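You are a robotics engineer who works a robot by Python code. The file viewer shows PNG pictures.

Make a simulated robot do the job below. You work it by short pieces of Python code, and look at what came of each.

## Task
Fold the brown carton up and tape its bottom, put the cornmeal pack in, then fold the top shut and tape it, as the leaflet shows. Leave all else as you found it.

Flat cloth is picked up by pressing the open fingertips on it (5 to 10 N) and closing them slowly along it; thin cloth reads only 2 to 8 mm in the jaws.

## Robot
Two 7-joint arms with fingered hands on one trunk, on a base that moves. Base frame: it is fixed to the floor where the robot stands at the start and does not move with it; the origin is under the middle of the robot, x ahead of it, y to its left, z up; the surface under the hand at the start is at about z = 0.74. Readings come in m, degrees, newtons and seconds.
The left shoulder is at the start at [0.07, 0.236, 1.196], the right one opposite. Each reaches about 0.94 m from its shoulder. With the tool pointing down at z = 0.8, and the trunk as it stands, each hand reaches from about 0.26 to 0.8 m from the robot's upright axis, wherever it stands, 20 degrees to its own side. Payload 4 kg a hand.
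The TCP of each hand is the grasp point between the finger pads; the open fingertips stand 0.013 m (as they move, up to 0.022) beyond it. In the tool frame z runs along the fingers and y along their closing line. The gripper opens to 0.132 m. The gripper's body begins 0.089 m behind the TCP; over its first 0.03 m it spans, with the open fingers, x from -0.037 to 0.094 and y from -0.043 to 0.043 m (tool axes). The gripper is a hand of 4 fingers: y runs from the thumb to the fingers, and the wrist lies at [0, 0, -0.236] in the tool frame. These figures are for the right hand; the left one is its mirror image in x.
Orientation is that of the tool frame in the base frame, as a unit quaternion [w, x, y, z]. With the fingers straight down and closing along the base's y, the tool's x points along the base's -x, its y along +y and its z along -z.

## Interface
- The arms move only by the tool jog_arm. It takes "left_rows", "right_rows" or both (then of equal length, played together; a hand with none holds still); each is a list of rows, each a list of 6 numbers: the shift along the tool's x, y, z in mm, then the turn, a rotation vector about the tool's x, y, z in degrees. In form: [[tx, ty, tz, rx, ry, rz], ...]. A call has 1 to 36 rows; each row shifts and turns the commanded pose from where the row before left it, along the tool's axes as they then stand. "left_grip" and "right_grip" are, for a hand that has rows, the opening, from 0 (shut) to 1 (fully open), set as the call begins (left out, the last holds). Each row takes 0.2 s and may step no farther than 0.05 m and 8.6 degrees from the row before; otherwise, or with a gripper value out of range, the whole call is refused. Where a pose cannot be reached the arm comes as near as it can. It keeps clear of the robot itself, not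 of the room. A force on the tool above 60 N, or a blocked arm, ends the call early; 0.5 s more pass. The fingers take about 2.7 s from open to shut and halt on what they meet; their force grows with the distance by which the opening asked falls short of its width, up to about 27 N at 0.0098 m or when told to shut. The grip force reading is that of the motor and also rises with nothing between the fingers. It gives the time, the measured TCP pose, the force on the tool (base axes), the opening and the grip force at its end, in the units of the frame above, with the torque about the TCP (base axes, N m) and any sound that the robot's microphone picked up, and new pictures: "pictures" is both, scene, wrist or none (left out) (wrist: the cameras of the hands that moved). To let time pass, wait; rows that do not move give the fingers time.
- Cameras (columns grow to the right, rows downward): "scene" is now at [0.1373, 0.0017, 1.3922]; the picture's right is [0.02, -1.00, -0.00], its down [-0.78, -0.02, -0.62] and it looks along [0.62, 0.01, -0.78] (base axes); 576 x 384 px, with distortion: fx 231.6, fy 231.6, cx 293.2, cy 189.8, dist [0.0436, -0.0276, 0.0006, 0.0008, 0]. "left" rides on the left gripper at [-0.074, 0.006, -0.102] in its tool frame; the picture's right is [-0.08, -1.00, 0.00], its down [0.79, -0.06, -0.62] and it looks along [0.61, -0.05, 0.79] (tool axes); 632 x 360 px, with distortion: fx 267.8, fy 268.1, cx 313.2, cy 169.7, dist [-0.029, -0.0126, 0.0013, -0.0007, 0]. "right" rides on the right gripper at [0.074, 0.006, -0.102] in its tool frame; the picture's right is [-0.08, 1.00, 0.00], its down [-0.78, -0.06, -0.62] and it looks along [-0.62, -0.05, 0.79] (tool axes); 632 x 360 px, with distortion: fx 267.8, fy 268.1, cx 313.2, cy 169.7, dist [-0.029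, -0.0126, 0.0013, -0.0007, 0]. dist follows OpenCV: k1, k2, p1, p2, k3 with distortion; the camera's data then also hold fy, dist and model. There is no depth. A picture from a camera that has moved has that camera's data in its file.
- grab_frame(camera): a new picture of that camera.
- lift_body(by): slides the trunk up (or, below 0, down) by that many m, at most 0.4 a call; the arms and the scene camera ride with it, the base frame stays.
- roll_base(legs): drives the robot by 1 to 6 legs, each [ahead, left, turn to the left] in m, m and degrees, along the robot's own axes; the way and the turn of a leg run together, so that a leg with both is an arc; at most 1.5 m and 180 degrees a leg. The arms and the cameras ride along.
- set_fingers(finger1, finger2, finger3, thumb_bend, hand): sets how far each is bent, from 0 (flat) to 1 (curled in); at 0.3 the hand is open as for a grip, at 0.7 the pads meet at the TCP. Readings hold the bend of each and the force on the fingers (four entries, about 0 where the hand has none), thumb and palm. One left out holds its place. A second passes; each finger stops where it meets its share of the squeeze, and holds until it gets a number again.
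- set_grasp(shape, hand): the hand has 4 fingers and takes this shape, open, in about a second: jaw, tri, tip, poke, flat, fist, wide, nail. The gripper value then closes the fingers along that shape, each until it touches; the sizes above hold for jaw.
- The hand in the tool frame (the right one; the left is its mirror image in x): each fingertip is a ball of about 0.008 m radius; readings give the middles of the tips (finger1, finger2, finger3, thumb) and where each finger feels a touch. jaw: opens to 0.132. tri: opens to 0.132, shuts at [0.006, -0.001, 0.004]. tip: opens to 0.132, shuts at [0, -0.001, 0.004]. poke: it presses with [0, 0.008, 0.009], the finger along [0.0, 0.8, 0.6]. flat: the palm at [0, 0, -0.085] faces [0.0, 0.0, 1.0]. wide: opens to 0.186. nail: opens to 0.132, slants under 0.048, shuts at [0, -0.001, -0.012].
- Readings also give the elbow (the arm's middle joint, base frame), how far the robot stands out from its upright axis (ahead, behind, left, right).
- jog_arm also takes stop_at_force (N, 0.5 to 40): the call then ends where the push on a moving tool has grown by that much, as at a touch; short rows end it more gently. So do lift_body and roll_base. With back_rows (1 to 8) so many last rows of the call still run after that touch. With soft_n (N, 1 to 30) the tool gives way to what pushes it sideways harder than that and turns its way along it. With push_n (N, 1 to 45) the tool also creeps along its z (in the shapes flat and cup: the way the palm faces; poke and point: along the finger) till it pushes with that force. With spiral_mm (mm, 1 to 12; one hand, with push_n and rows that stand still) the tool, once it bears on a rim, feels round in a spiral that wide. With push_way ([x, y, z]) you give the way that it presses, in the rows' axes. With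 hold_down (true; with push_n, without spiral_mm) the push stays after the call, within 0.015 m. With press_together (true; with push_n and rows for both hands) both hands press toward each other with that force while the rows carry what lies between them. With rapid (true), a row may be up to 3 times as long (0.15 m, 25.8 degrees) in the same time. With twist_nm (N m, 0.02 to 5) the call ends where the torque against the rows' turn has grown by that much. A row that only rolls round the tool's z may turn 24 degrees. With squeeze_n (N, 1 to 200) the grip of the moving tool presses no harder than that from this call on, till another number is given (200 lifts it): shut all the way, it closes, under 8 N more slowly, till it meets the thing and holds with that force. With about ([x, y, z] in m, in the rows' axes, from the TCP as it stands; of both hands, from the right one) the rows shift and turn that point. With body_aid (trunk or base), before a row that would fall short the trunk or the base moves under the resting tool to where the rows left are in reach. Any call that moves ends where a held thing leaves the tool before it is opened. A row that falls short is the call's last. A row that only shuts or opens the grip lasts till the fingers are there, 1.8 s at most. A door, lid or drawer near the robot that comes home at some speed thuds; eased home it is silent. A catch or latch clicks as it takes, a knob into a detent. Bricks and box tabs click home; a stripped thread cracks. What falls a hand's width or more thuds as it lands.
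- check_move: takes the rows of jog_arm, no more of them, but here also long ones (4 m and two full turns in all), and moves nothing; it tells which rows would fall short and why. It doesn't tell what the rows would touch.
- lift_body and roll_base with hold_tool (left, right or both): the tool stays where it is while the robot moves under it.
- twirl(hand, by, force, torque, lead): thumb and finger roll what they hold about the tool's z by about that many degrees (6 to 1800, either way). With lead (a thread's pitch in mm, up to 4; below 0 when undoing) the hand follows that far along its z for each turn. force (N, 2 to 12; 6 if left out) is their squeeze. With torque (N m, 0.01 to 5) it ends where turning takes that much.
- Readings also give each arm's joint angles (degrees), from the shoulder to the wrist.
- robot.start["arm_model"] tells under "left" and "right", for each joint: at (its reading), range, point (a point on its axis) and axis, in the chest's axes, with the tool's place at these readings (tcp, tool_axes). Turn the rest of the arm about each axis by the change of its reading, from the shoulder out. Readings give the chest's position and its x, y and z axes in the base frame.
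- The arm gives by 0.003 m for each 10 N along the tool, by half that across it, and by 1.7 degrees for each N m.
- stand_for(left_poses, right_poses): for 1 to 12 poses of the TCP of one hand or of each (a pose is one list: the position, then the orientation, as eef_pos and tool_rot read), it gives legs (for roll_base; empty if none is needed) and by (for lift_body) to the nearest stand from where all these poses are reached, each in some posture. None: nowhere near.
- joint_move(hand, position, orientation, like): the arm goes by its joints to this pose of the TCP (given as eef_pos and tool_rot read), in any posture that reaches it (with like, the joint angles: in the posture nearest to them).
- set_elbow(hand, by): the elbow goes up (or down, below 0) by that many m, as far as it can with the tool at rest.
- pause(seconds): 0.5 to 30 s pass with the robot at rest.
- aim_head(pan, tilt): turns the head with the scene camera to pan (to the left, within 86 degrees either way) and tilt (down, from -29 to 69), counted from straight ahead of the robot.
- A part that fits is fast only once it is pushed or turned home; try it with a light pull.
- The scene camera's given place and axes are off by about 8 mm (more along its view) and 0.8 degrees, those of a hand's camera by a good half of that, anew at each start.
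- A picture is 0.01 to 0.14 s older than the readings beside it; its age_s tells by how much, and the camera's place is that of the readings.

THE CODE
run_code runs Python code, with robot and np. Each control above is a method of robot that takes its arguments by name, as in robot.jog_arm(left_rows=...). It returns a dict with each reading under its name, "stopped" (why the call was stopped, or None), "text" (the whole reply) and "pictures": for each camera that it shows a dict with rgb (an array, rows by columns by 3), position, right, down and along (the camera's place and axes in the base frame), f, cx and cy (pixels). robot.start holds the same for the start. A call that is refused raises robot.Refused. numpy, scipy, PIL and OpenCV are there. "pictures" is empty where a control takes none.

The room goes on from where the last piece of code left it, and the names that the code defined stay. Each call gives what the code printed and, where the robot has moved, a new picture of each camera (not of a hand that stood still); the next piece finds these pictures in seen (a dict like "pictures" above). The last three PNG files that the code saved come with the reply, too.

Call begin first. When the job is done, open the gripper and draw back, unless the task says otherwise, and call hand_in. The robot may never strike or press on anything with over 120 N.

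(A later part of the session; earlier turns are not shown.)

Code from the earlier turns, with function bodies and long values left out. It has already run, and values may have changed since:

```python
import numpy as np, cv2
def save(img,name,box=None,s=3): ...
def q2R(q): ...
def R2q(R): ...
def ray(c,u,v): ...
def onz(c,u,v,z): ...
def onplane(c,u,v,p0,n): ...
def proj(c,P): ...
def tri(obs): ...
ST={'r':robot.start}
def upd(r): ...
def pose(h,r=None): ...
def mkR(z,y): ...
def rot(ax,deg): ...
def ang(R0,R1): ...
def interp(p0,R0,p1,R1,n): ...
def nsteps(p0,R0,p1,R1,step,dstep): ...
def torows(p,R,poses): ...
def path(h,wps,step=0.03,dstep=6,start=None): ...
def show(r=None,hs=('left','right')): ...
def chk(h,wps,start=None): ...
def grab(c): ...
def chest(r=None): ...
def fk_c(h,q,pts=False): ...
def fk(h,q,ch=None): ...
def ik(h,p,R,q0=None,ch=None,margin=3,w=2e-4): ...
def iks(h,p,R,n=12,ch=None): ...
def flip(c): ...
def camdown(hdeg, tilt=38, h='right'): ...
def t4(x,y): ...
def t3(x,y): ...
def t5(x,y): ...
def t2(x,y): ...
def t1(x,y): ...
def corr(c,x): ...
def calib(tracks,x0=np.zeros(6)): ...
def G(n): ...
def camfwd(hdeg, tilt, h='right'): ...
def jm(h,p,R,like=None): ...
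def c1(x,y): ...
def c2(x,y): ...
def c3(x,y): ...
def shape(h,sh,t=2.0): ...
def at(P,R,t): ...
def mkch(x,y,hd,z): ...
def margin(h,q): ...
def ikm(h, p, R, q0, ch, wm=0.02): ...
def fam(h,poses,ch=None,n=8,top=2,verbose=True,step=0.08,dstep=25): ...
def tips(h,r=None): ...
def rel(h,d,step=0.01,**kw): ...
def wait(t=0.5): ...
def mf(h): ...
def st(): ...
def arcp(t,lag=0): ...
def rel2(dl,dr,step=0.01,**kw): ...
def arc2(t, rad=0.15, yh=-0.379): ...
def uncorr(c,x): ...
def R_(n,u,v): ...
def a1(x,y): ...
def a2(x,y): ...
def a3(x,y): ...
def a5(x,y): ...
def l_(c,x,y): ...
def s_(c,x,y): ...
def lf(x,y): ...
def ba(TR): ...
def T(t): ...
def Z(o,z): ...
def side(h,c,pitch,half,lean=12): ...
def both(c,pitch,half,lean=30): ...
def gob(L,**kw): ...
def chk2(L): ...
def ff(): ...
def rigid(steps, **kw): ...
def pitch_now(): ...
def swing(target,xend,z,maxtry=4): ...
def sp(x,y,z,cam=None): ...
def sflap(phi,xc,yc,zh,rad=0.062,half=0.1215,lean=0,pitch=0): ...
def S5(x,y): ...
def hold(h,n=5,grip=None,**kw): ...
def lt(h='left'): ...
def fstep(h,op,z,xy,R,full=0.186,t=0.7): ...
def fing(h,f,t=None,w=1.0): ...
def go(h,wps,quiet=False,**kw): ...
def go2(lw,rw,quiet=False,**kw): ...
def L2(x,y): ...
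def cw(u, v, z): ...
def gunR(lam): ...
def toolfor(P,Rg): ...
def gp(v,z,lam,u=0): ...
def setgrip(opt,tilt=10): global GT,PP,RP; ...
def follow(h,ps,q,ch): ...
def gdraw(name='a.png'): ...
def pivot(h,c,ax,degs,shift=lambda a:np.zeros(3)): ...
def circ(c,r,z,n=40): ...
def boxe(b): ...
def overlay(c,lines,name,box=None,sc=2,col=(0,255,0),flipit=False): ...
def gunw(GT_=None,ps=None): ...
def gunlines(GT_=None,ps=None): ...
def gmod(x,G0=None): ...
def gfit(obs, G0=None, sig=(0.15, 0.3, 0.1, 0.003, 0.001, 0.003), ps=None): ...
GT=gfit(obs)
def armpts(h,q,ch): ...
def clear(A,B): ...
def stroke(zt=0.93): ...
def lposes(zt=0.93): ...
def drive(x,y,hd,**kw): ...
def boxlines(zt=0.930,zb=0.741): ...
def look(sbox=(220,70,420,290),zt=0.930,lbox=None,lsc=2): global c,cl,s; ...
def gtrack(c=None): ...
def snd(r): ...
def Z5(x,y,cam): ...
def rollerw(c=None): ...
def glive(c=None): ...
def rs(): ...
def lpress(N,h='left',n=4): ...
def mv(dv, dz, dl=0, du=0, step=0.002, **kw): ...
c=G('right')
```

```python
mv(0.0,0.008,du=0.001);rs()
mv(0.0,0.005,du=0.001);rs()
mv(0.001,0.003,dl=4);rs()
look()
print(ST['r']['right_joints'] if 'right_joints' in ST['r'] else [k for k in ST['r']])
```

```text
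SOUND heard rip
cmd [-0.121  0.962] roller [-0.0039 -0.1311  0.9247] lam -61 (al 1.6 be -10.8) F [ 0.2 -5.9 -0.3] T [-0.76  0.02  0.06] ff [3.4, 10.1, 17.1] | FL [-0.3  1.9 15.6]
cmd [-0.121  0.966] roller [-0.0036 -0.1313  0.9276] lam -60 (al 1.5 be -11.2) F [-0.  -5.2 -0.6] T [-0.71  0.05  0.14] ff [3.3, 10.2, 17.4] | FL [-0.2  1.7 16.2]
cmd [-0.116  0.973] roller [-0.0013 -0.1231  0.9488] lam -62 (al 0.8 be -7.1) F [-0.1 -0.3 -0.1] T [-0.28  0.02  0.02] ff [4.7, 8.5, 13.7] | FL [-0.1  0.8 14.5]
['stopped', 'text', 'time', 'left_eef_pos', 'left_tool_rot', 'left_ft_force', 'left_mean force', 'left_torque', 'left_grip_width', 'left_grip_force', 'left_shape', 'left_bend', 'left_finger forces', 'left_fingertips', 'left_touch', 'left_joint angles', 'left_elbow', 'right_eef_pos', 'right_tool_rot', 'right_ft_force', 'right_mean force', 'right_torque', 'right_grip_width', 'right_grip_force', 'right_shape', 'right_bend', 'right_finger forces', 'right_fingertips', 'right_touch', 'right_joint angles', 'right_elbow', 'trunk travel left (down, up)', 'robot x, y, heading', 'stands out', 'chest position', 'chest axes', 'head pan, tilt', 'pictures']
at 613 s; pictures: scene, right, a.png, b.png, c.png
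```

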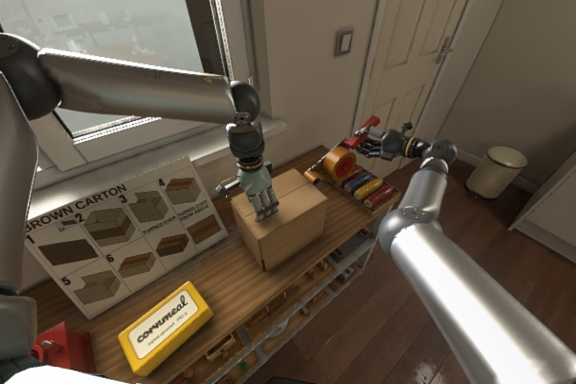

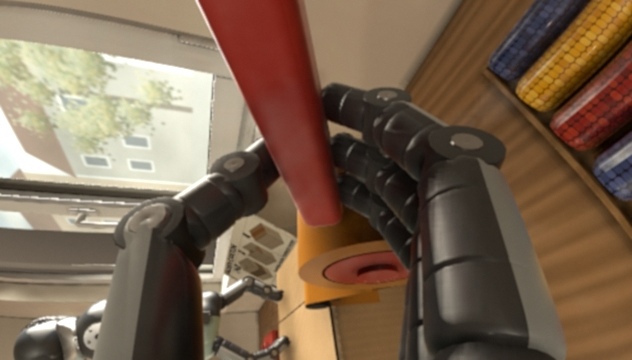

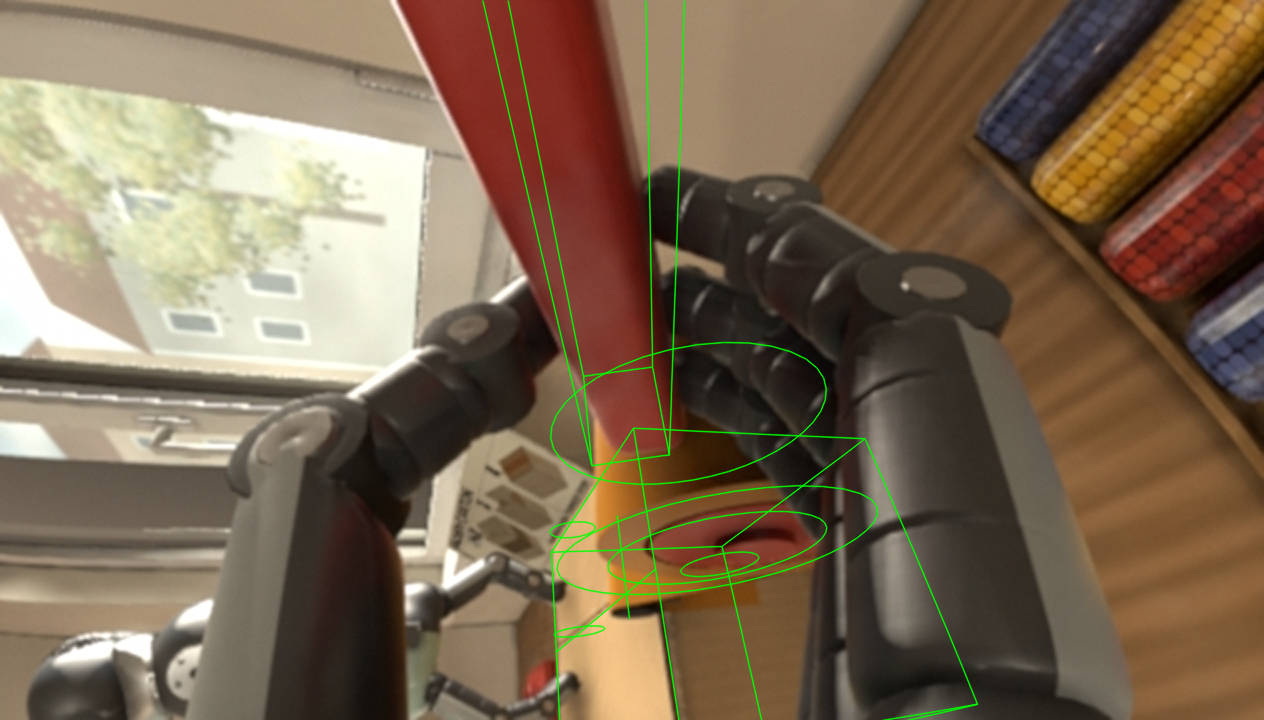

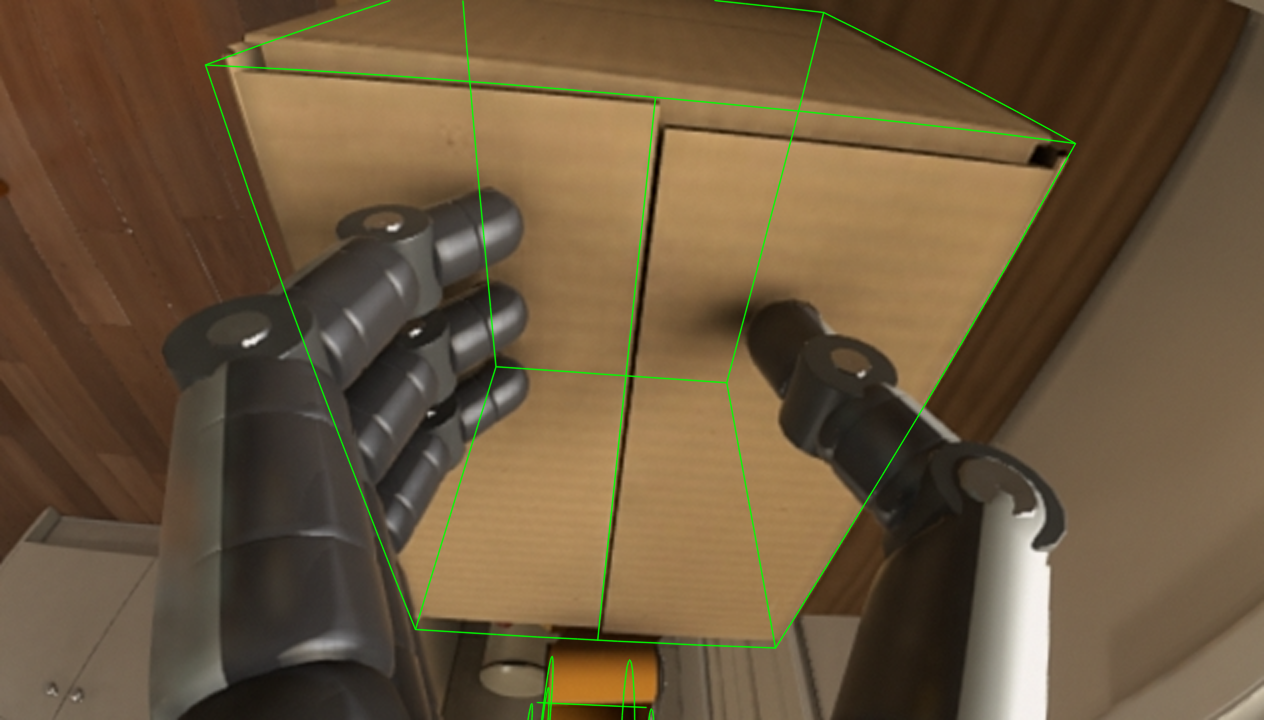

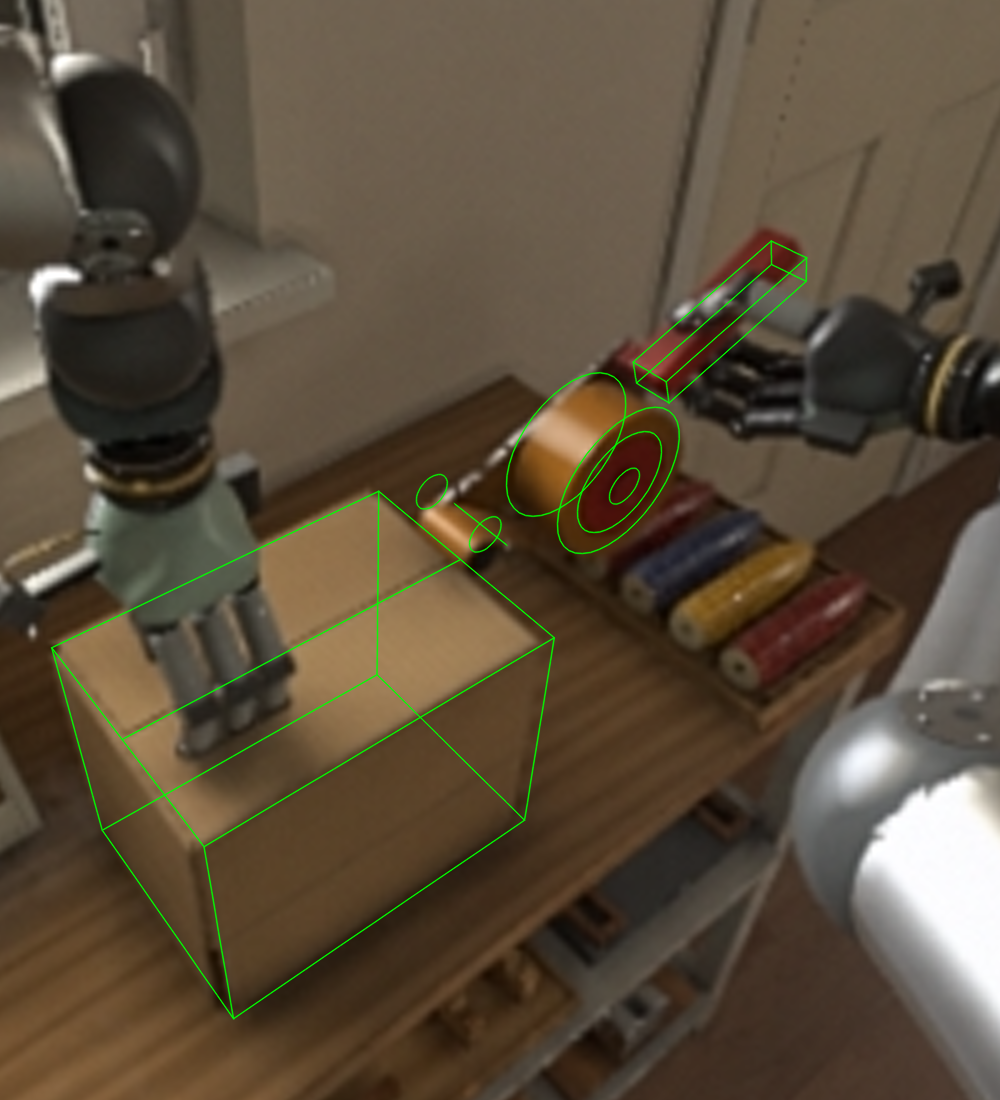

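```python
r=ST['r'];print(r['right_joint angles'],r['right_elbow'],r['left_joint angles'],r['chest position'],r['trunk travel left (down, up)'],r['robot x, y, heading'])
print([ (j['range']) for j in robot.start['arm_model']['right']['joints']] if 'joints' in robot.start['arm_model']['right'] else robot.start['arm_model']['right'])
W=[gp(-0.12,0.955,-40),gp(-0.12,0.95,-20),gp(-0.115,0.942,-5),gp(-0.07,0.942,5),gp(-0.03,0.942,10),gp(0.04,0.942,25),gp(0.12,0.942,45),gp(0.135,0.92,55),gp(0.135,0.88,58)]
chk('right',W)
```

```text
[68.3, -16.9, 83.9, 49.9, -52.6, -84.5, 108.0] [0.3238, -0.2492, 1.0973] [116.1, 27.7, -121.8, 99.2, -67.1, 19.8, 24.1] [0.2198, 0.1551, 1.2174] [-0.699, 0.241] [0.2172, 0.1564, -52.8]
{'at': [118.22, 43.46, -109.94, 108.21, -83.74, 19.0, 62.28], 'range': [[-66.0, 170.0], [-23.0, 147.0], [-147.0, 147.0], [2.0, 144.0], [-84.0, 84.0], [-115.0, 115.0], [-172.0, 172.0]], 'point': [[0.0657, -0.1622, 0.0005], [0.0657, -0.2355, 0.0005], [0.1323, -0.3071, 0.0365], [0.3104, -0.4529, 0.1208], [0.4753, -0.2249, 0.103], [0.4983, -0.2369, 0.0289], [0.4987, -0.2369, -0.0261]], 'axis': [[0.0, -1.0, 0.0], [0.476, 0.0, -0.8795], [0.6384, -0.6878, 0.3455], [-0.2411, 0.2477, 0.9384], [0.8349, -0.4401, 0.3306], [0.4656, 0.885, 0.0023], [0.0058, -0.0005, -1.0]], 'slides': [False, False, False, False, False, False, False], 'tcp': [0.4997, -0.237, -0.2074], 'tool_axes': [[-1.0, 0.0005, -0.0058], [0.0005, 1.0, -0.0005], [0.0058, -0.0005, -1.0]]}
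right hand would fall short: row 6, 7, 8, 9 (row 6: the arm would meet the other arm; short by 0.116 m and 14.0 degrees; the last pose is in reach with the trunk moved by -0.05 m; with body_aid the robot looks for a place from which the rows are in reach)
right fingertips at the last pose, as now bent (base frame): [[0.715, 0.05, 1.039], [0.706, 0.031, 1.029], [0.697, 0.013, 1.019], [0.711, 0.048, 1.0]]
at 613 s; pictures: scene
```

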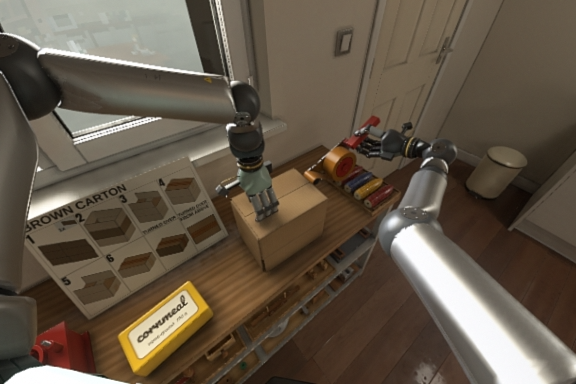

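```python
g,al,be=glive()
def gpl(v,z,lam,u=0,g=None):
    g=g or GT;R=gunR(lam)@g[1].T;return (cw(u,v,z)-R@g[0],R)
W=[gp(-0.12,0.955,-40),gp(-0.12,0.95,-20),gp(-0.115,0.942,-5),gp(-0.07,0.942,5),gp(-0.03,0.942,10),gp(0.04,0.942,25),gp(0.12,0.942,45),gp(0.135,0.92,55),gp(0.135,0.88,58)]
q=np.array(ST['r']['right_joint angles'])
for ch in [chest(),mkch(0.217,0.156,-52.8,1.31)]:
    qq=q
    for p,R in W:
        for k in range(3): qq,e,a=ikm('right',p,R,qq,ch)
        print(qq.round(0),round(e,4),round(a,1),'m%.0f'%margin('right',qq),'elb',fk('right',qq,ch)[2][3].round(2))
    print()
# self-motion at the present pose
p,R=pose('right');iks('right',p,R,30);
```

```text
[ 52.  -2.  22.  67. -76. -42. 151.] 0.0001 0.0 m8 elb [ 0.25 -0.27  1.03]
[ 47.   7.  -1.  89. -67. -38. 155.] 0.0 0.0 m17 elb [ 0.21 -0.28  1.  ]
[ 43.   7.  -9. 102. -61. -45. 148.] 0.0 0.0 m23 elb [ 0.2  -0.27  0.99]
[ 40.   7. -20. 113. -52. -55. 142.] 0.0 0.0 m30 elb [ 0.2  -0.25  0.97]
[ 39.   7. -31. 119. -40. -62. 136.] 0.0 0.0 m25 elb [ 0.2  -0.25  0.97]
[ 72.  15. -81. 123.  -5. -76. 142.] 0.0 0.0 m21 elb [ 0.23 -0.34  1.12]
[  90.  -11. -104.  115.    2.  -96.  144.] 0.0 0.0 m12 elb [ 0.35 -0.25  1.21]
[  91.  -22. -112.  107.   -0. -100.  146.] 0.0 0.0 m1 elb [ 0.39 -0.19  1.21]
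[  83.  -22. -110.  105.  -30.  -99.  166.] 0.0086 2.9 m1 elb [ 0.38 -0.19  1.17]

[ 44.   5.   9.  64. -65. -27. 145.] 0.0 0.0 m19 elb [ 0.2  -0.27  1.08]
[ 37.   9.  -5.  87. -56. -31. 144.] 0.0 0.0 m28 elb [ 0.17 -0.25  1.05]
[ 31.   9. -12. 100. -47. -38. 133.] 0.0 0.0 m32 elb [ 0.16 -0.23  1.03]
[ 26.   8. -24. 112. -31. -47. 121.] 0.0 0.0 m31 elb [ 0.15 -0.2   1.01]
[ 24.   8. -35. 117. -14. -52. 108.] 0.0 0.0 m27 elb [ 0.15 -0.19  1.  ]
[ 35.   6. -75. 118.  47. -56.  67.] 0.0 0.0 m26 elb [ 0.19 -0.21  1.03]
[  8. -15. -80. 105.  59. -28.  20.] 0.0 0.0 m8 elb [ 0.2  -0.01  0.99]
[  3. -16. -83.  95.  57. -15.  17.] 0.0 0.0 m7 elb [0.19 0.02 0.99]
[  2. -15. -84.  87.  56.  -9.  21.] 0.0 0.0 m8 elb [0.18 0.02 0.98]

  m48 [  77.   36.  -91.   59.   -5.   32. -124.] elbow [ 0.11 -0.38  1.15]
  m46 [  76.   36.  -88.   58.   -7.   32. -126.] elbow [ 0.11 -0.38  1.15]
  m41 [  74.   36.  -82.   58.  -12.   31. -131.] elbow [ 0.11 -0.38  1.14]
  m41 [  74.   36.  -82.   58.  -13.   31. -131.] elbow [ 0.11 -0.38  1.14]
  m35 [  71.   35.  -75.   57.  -19.   30. -137.] elbow [ 0.11 -0.38  1.13]
  m33 [  70.   35.  -72.   57.  -22.   30. -139.] elbow [ 0.11 -0.37  1.12]
at 613 s; pictures: none, as the robot has not moved
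```

```python
mv(0,-0.002,dl=15);rs();print(ST['r']['right_joint angles'])
mv(0,0,dl=20);rs();print(ST['r']['right_joint angles'])
look()
```

```text
cmd [-0.111  0.968] roller [-0.0004 -0.1235  0.9467] lam -47 (al 0.8 be -6.8) F [ 0.3 -0.5  0.2] T [-0.19 -0.01  0.03] ff [5.9, 8.2, 12.6] | FL [-1.   0.8 15.5]
[68.5, -22.1, 78.0, 60.8, -69.8, -84.5, 116.5]
cmd [-0.105  0.963] roller [ 0.0039 -0.121   0.9495] lam -28 (al 2.2 be -5.8) F [0.1 0.3 0.2] T [-0.09  0.02  0.  ] ff [6.7, 7.7, 11.4] | FL [ 0.   0.1 15.2]
[48.2, 4.0, 7.2, 81.3, -73.0, -36.4, 160.8]
at 621 s; pictures: scene, right, a.png, b.png, c.png
```

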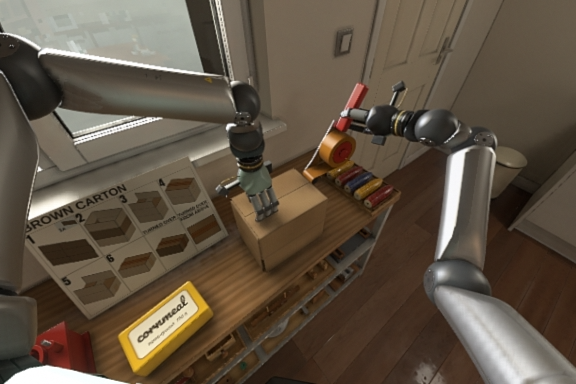

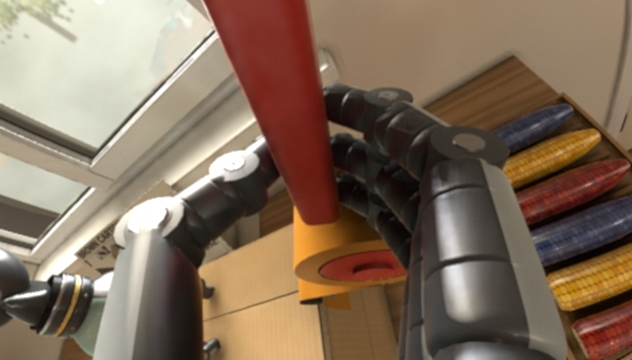

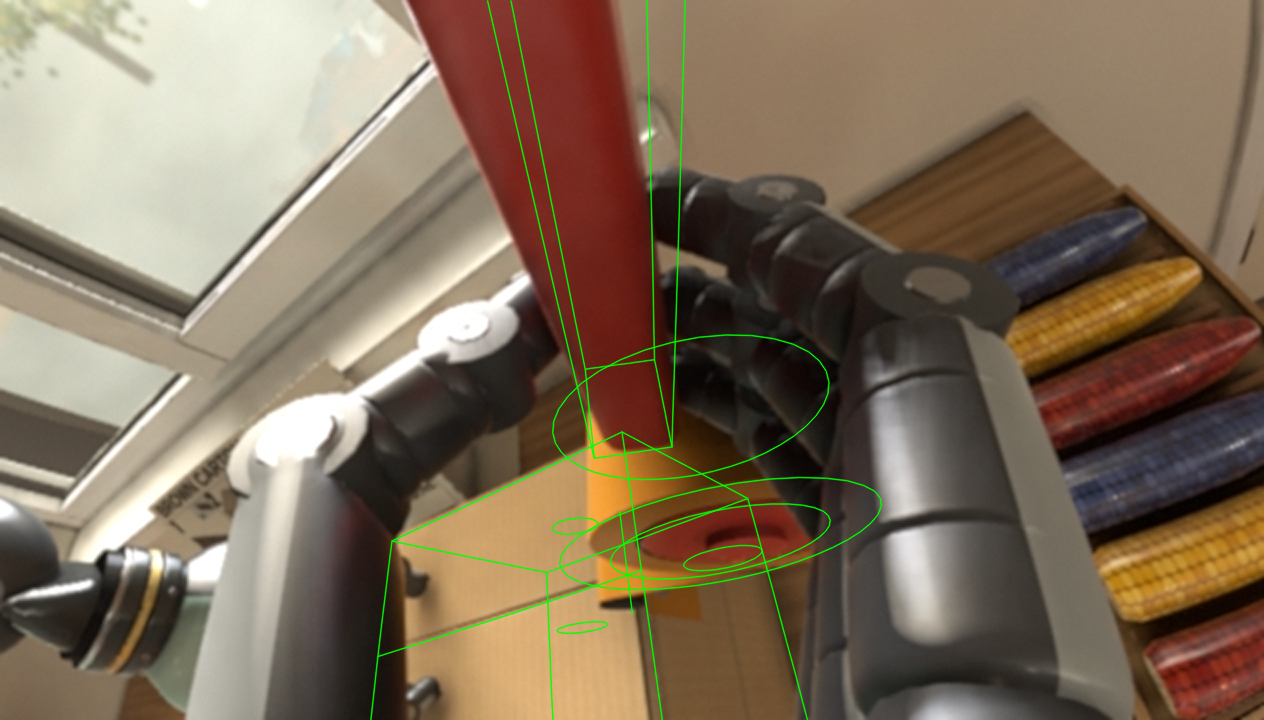

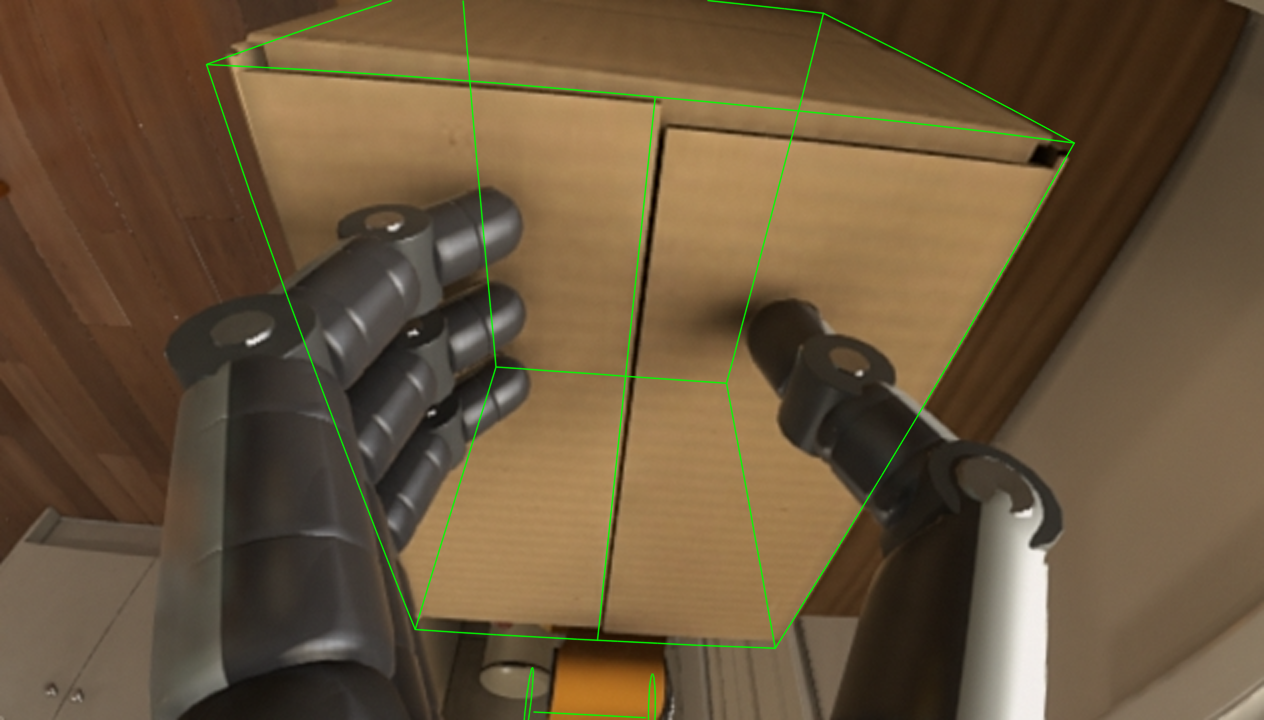

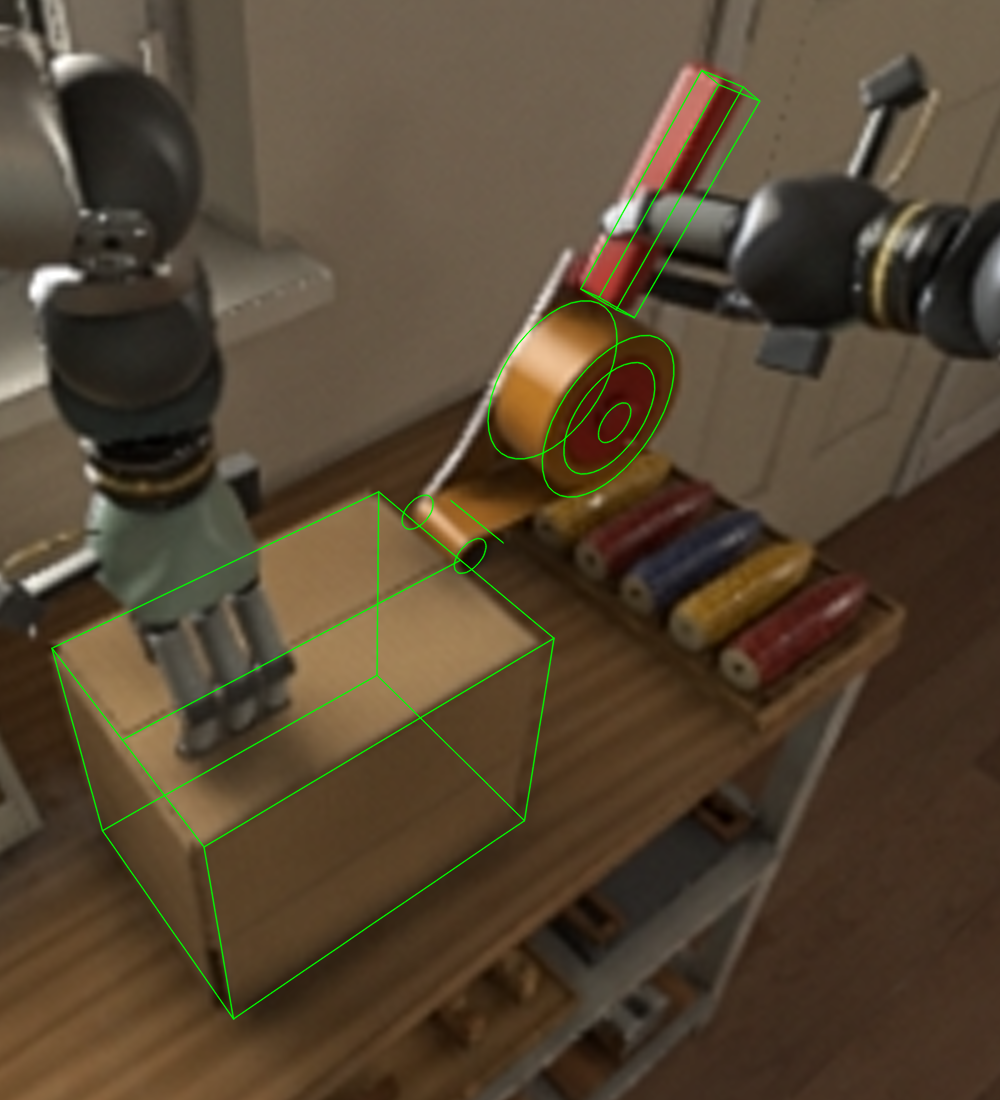

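```python
mv(0,0,dl=15);rs()
pl0=pose('left');pr0=pose('right')
r=upd(robot.lift_body(by=0.09,hold_tool='both'));print(r['stopped'],r['chest position']);rs()
print(pose('left')[0]-pl0[0],pose('right')[0]-pr0[0],ST['r']['right_joint angles'],ST['r']['left_joint angles'])
q=np.array(ST['r']['right_joint angles'])
W=[gp(-0.115,0.942,-5),gp(-0.07,0.942,5),gp(-0.03,0.942,10),gp(0.04,0.942,25),gp(0.12,0.942,45),gp(0.135,0.92,55),gp(0.135,0.88,58),gp(0.135,0.88,30)]
for ch in [chest(),mkch(0.225,0.22,-52,1.31),mkch(0.235,0.27,-52,1.31),mkch(0.22,0.22,-42,1.31)]:
    qq=q
    for p,R in W:
        for k in range(3): qq,e,a=ikm('right',p,R,qq,ch)
        print(qq.round(0),round(e,4),round(a,1),'m%.0f'%margin('right',qq),'elb',(ch[1].T@(fk('right',qq,ch)[2][3]-ch[0])).round(2))
    for p,R in [pose('left')]+lposes():
        ql=np.array(ST['r']['left_joint angles'])
        for k in range(3): ql,e,a=ikm('left',p,R,ql,ch)
        print('  L',ql.round(0),round(e,4),round(a,1),'m%.0f'%margin('left',ql))
    print()
```

```text
cmd [-0.099  0.96 ] roller [ 0.0031 -0.115   0.9528] lam -14 (al 1.5 be -4.7) F [ 0.5 -0.3 -0.1] T [-0.    0.03  0.01] ff [6.9, 7.6, 11.0] | FL [-0.4  0.9 15.2]
None [0.2193, 0.1535, 1.3081]
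cmd [-0.1    0.959] roller [ 0.003  -0.1158  0.9513] lam -14 (al 1.5 be -4.7) F [ 0.3 -0.  -0.1] T [0.03 0.   0.  ] ff [7.0, 7.4, 11.0] | FL [-0.7  0.3 14.6]
[-0.0002  0.      0.0004] [-0.0002 -0.0008 -0.0015] [34.5, 2.6, -0.3, 93.7, -59.5, -38.6, 142.1] [106.7, 26.0, -125.2, 96.2, -60.5, 12.2, 23.7]
[ 31.   7. -10. 101. -48. -40. 132.] 0.0 0.0 m30 elb [ 0.27 -0.27 -0.28]
[ 25.   7. -23. 112. -32. -48. 120.] 0.0 0.0 m30 elb [ 0.24 -0.27 -0.3 ]
[ 23.   7. -35. 117. -14. -53. 107.] 0.0 0.0 m27 elb [ 0.23 -0.26 -0.31]
[ 36.   6. -76. 118.  48. -56.  67.] 0.0 0.0 m26 elb [ 0.28 -0.24 -0.28]
[  8. -16. -80. 105.  59. -27.  20.] 0.0 0.0 m7 elb [ 0.12 -0.11 -0.32]
[  3. -17. -83.  95.  57. -15.  16.] 0.0 0.0 m6 elb [ 0.09 -0.11 -0.32]
[  2. -15. -84.  87.  56.  -9.  21.] 0.0 0.0 m8 elb [ 0.08 -0.11 -0.33]
[ 15.  -8. -81. 106.  58. -35.  44.] 0.0 0.0 m15 elb [ 0.16 -0.16 -0.33]
  L [ 105.   26. -124.   95.  -62.   12.   23.] 0.0 0.0 m22
  L [ 106.   26. -124.   96.  -62.   11.   23.] 0.0 0.0 m22
  L [  98.   35. -119.   73.  -56.   19.   -4.] 0.0 0.0 m28

[ 35.   7.  -3.  90. -53. -35. 127.] 0.0 0.0 m30 elb [ 0.29 -0.28 -0.26]
[ 28.   7. -13. 105. -41. -42. 120.] 0.0 0.0 m30 elb [ 0.26 -0.27 -0.29]
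[ 24.   7. -22. 112. -29. -48. 112.] 0.0 0.0 m30 elb [ 0.23 -0.27 -0.3 ]
[ 22.   7. -53. 119.  21. -52.  72.] 0.0 0.0 m25 elb [ 0.22 -0.26 -0.31]
[ 17.  -6. -78. 110.  58. -35.  28.] 0.0 0.0 m17 elb [ 0.17 -0.17 -0.32]
[ 11.  -8. -81. 101.  57. -22.  22.] 0.0 0.0 m15 elb [ 0.14 -0.15 -0.33]
[ 10.  -7. -83.  94.  56. -16.  26.] 0.0 0.0 m16 elb [ 0.13 -0.16 -0.33]
[ 26.   3. -81. 110.  55. -42.  57.] 0.0 0.0 m26 elb [ 0.22 -0.22 -0.31]
  L [ 103.   14. -124.   79.  -62.   18.   20.] 0.0 0.0 m22
  L [ 103.   15. -124.   80.  -62.   18.   21.] 0.0 0.0 m22
  L [  95.   21. -119.   55.  -57.   26.   -5.] 0.0 0.0 m27

[ 40.  11.  -2.  81. -54. -29. 126.] 0.0 0.0 m30 elb [ 0.31 -0.3  -0.24]
[ 31.   9.  -8.  99. -46. -37. 120.] 0.0 0.0 m32 elb [ 0.27 -0.28 -0.28]
[ 26.   8. -15. 107. -38. -43. 114.] 0.0 0.0 m31 elb [ 0.25 -0.27 -0.29]
[ 20.   8. -41. 118.   3. -50.  80.] 0.0 0.0 m26 elb [ 0.21 -0.27 -0.32]
[ 24.   2. -78. 113.  56. -40.  37.] 0.0 0.0 m25 elb [ 0.22 -0.22 -0.31]
[ 17.  -1. -80. 105.  56. -27.  28.] 0.0 0.0 m22 elb [ 0.17 -0.2  -0.33]
[ 16.  -0. -82.  98.  55. -20.  31.] 0.0 0.0 m23 elb [ 0.16 -0.2  -0.33]
[ 20.   7. -69. 113.  40. -41.  59.] 0.0 0.0 m30 elb [ 0.2  -0.25 -0.32]
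  L [ 100.    5. -125.   65.  -63.   24.   17.] 0.0 0.0 m21
  L [ 101.    6. -125.   66.  -63.   23.   17.] 0.0 0.0 m21
  L [  91.    8. -122.   35.  -59.   34.   -9.] 0.0 0.0 m25

[ 29.  18.   4. 100. -54. -34. 135.] 0.0 0.0 m30 elb [ 0.25 -0.34 -0.27]
[ 22.  15.  -4. 113. -43. -43. 126.] 0.0 0.0 m31 elb [ 0.22 -0.32 -0.3 ]
[ 17.  10. -10. 120. -32. -50. 113.] 0.0 0.0 m24 elb [ 0.2  -0.29 -0.32]
[ 14.   9. -44. 126.  28. -53.  61.] 0.0 0.0 m18 elb [ 0.17 -0.27 -0.33]
[ 10.  -5. -68. 115.  59. -31.  19.] 0.0 0.0 m18 elb [ 0.14 -0.18 -0.34]
[  6.  -6. -73. 106.  58. -19.  16.] 0.0 0.0 m17 elb [ 0.11 -0.17 -0.34]
[  5.  -5. -74.  99.  57. -13.  21.] 0.0 0.0 m18 elb [ 0.11 -0.18 -0.34]
[ 14.   4. -68. 116.  56. -37.  45.] 0.0 0.0 m27 elb [ 0.16 -0.23 -0.33]
  L [ 100.   -2. -124.   64.  -63.   24.   13.] 0.0 0.0 m21
  L [ 100.   -1. -124.   65.  -63.   23.   13.] 0.0 0.0 m21
  L [  91.   -3. -130.   29.  -55.   42.  -10.] 0.0001 0.0 m17
at 627 s; pictures: scene, right
```

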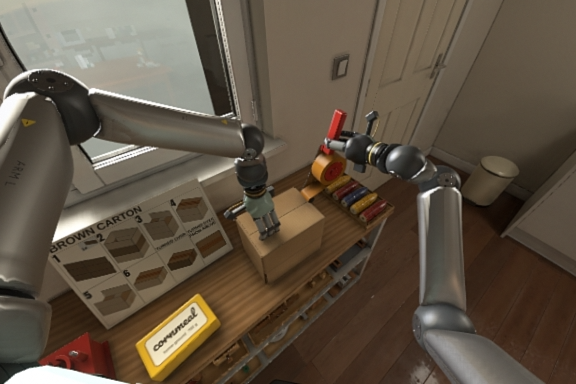

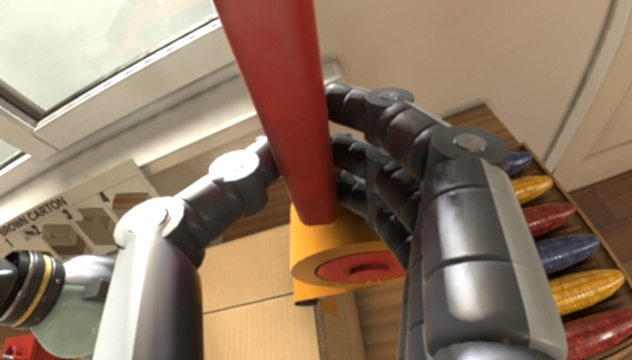

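```python
pl0=pose('left');pr0=pose('right')
drive(0.227,0.245,-52.8,hold_tool='both');rs()
print(pose('left')[0]-pl0[0],pose('right')[0]-pr0[0],ST['r']['right_joint angles'],ST['r']['left_joint angles'])
upd(robot.aim_head(pan=2,tilt=42))
look((200,70,400,290))
```

```text
[0.2232, 0.2445, -52.7] None
cmd [-0.102  0.96 ] roller [ 0.0015 -0.1174  0.952 ] lam -14 (al 1.5 be -4.7) F [-0.6  0.2 -0.1] T [-0.06  0.01 -0.05] ff [7.2, 7.4, 10.7] | FL [-0.4  2.6  9.1]
[-0.0005  0.0004  0.002 ] [-0.0018 -0.0013  0.0007] [43.7, 7.6, 3.0, 76.3, -60.6, -30.7, 136.2] [103.0, 12.2, -124.0, 75.5, -62.3, 19.9, 19.6]
at 631 s; pictures: scene, a.png, b.png, c.png
```

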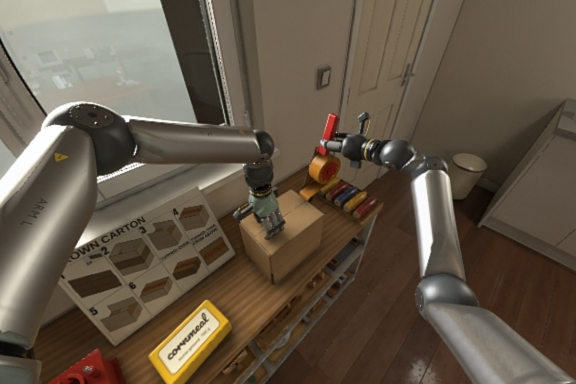

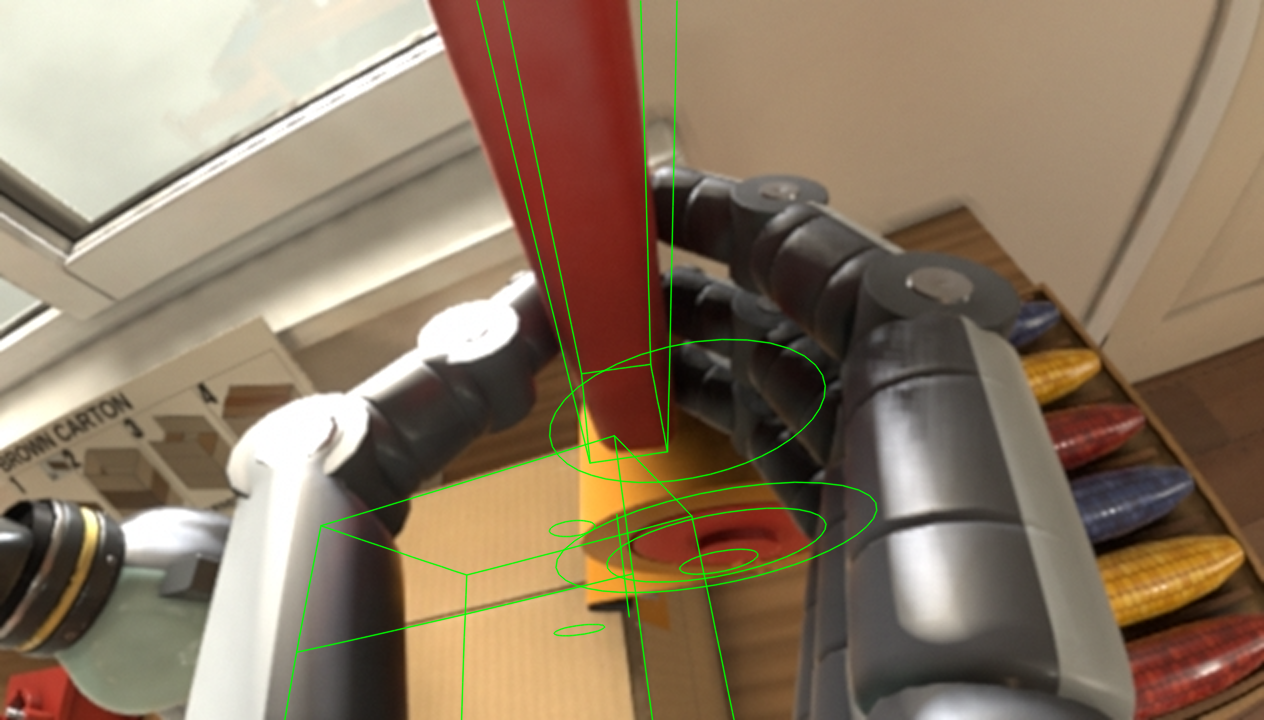

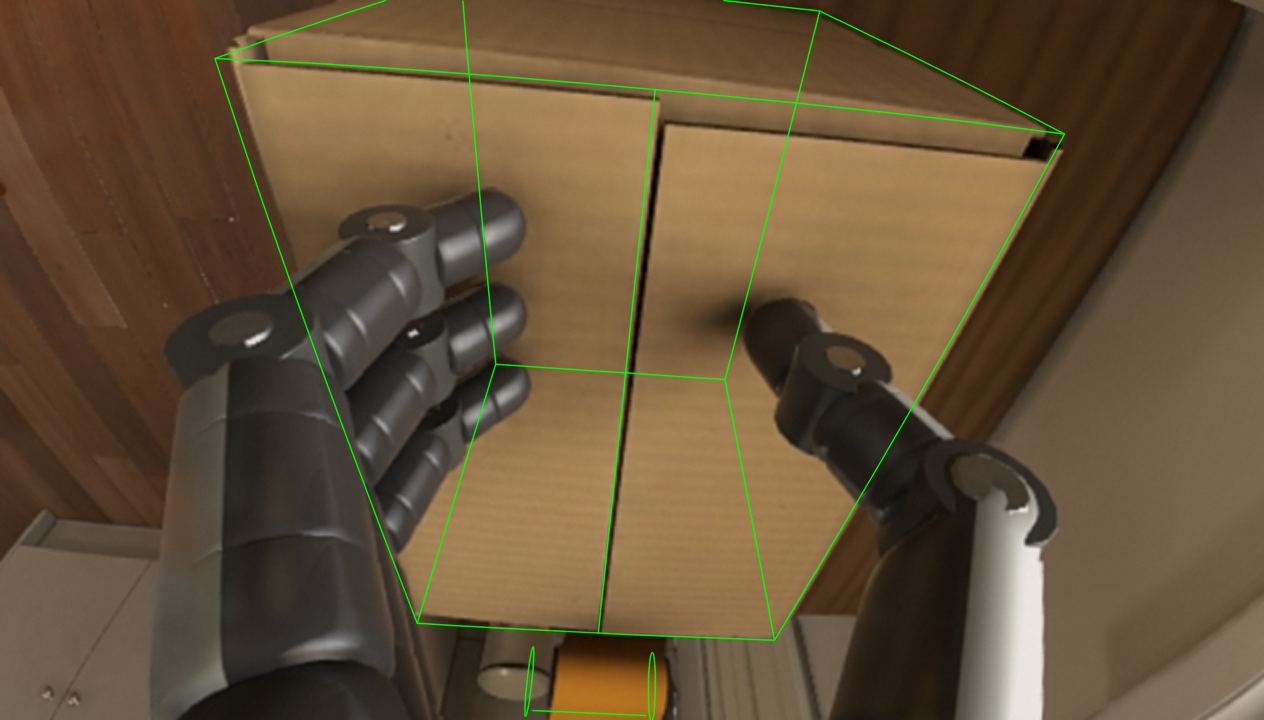

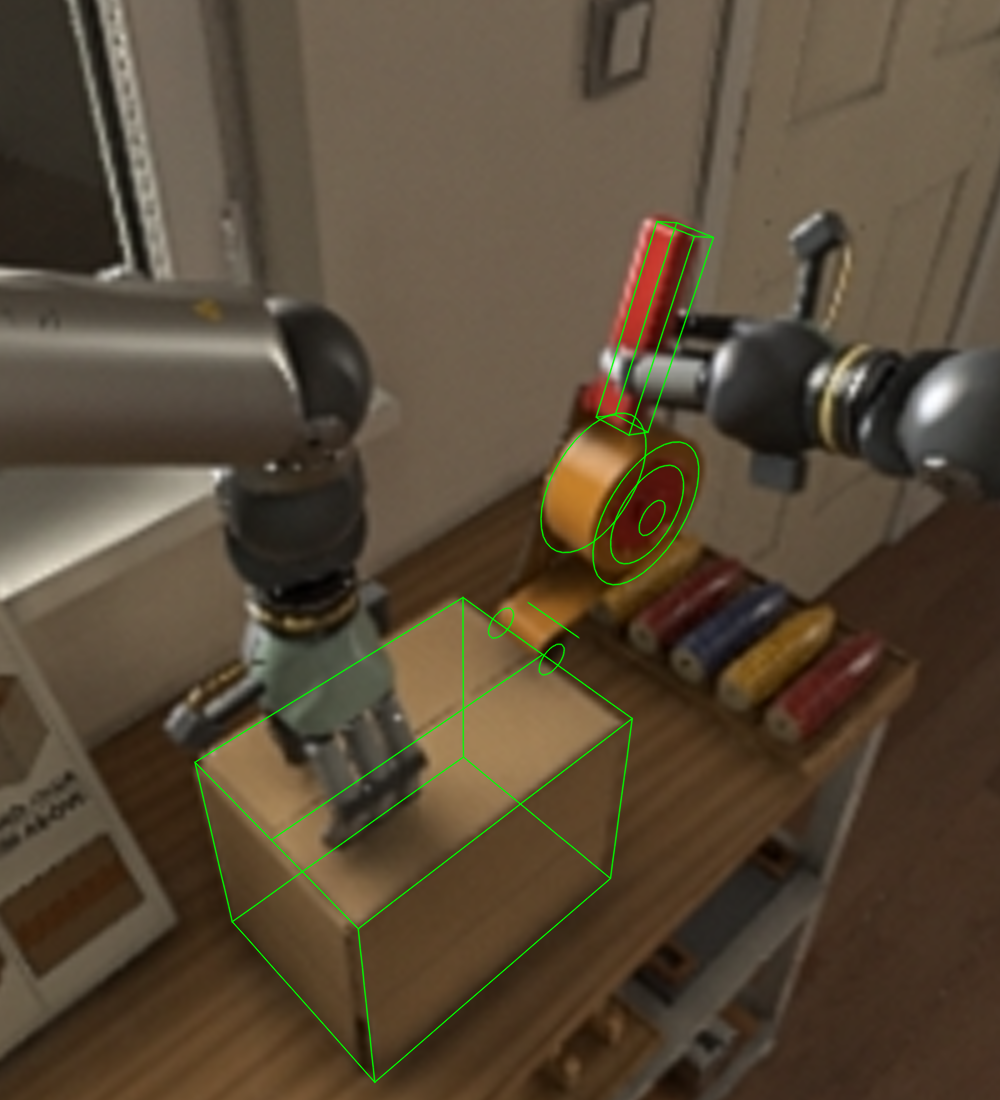

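```python
lpress(15)
GT=glive()[0]
mv(-0.003,-0.003,dl=8,du=-0.002);rs()
r=mv(0,-0.012,stop_at_force=6);rs()
GT=glive()[0]
look((200,70,400,290))
```

```text
press [-0.7, 2.73, 13.99]
cmd [-0.119  0.948] roller [ 0.0016 -0.118   0.9479] lam -6 (al 1.5 be -4.4) F [0.  0.1 0.1] T [ 0.03  0.   -0.01] ff [7.5, 7.3, 9.8] | FL [-0.5  2.7 15.1]
   SOUND heard rip
cmd [-0.119  0.94 ] roller [ 0.003  -0.1163  0.9407] lam -7 (al 2.0 be -3.7) F [ 0.1 -0.9  4.4] T [ 0.12 -0.04 -0.02] ff [8.5, 7.3, 9.7] | FL [ 0.3  2.3 14.8]
at 640 s; pictures: scene, right, a.png, b.png, c.png
```

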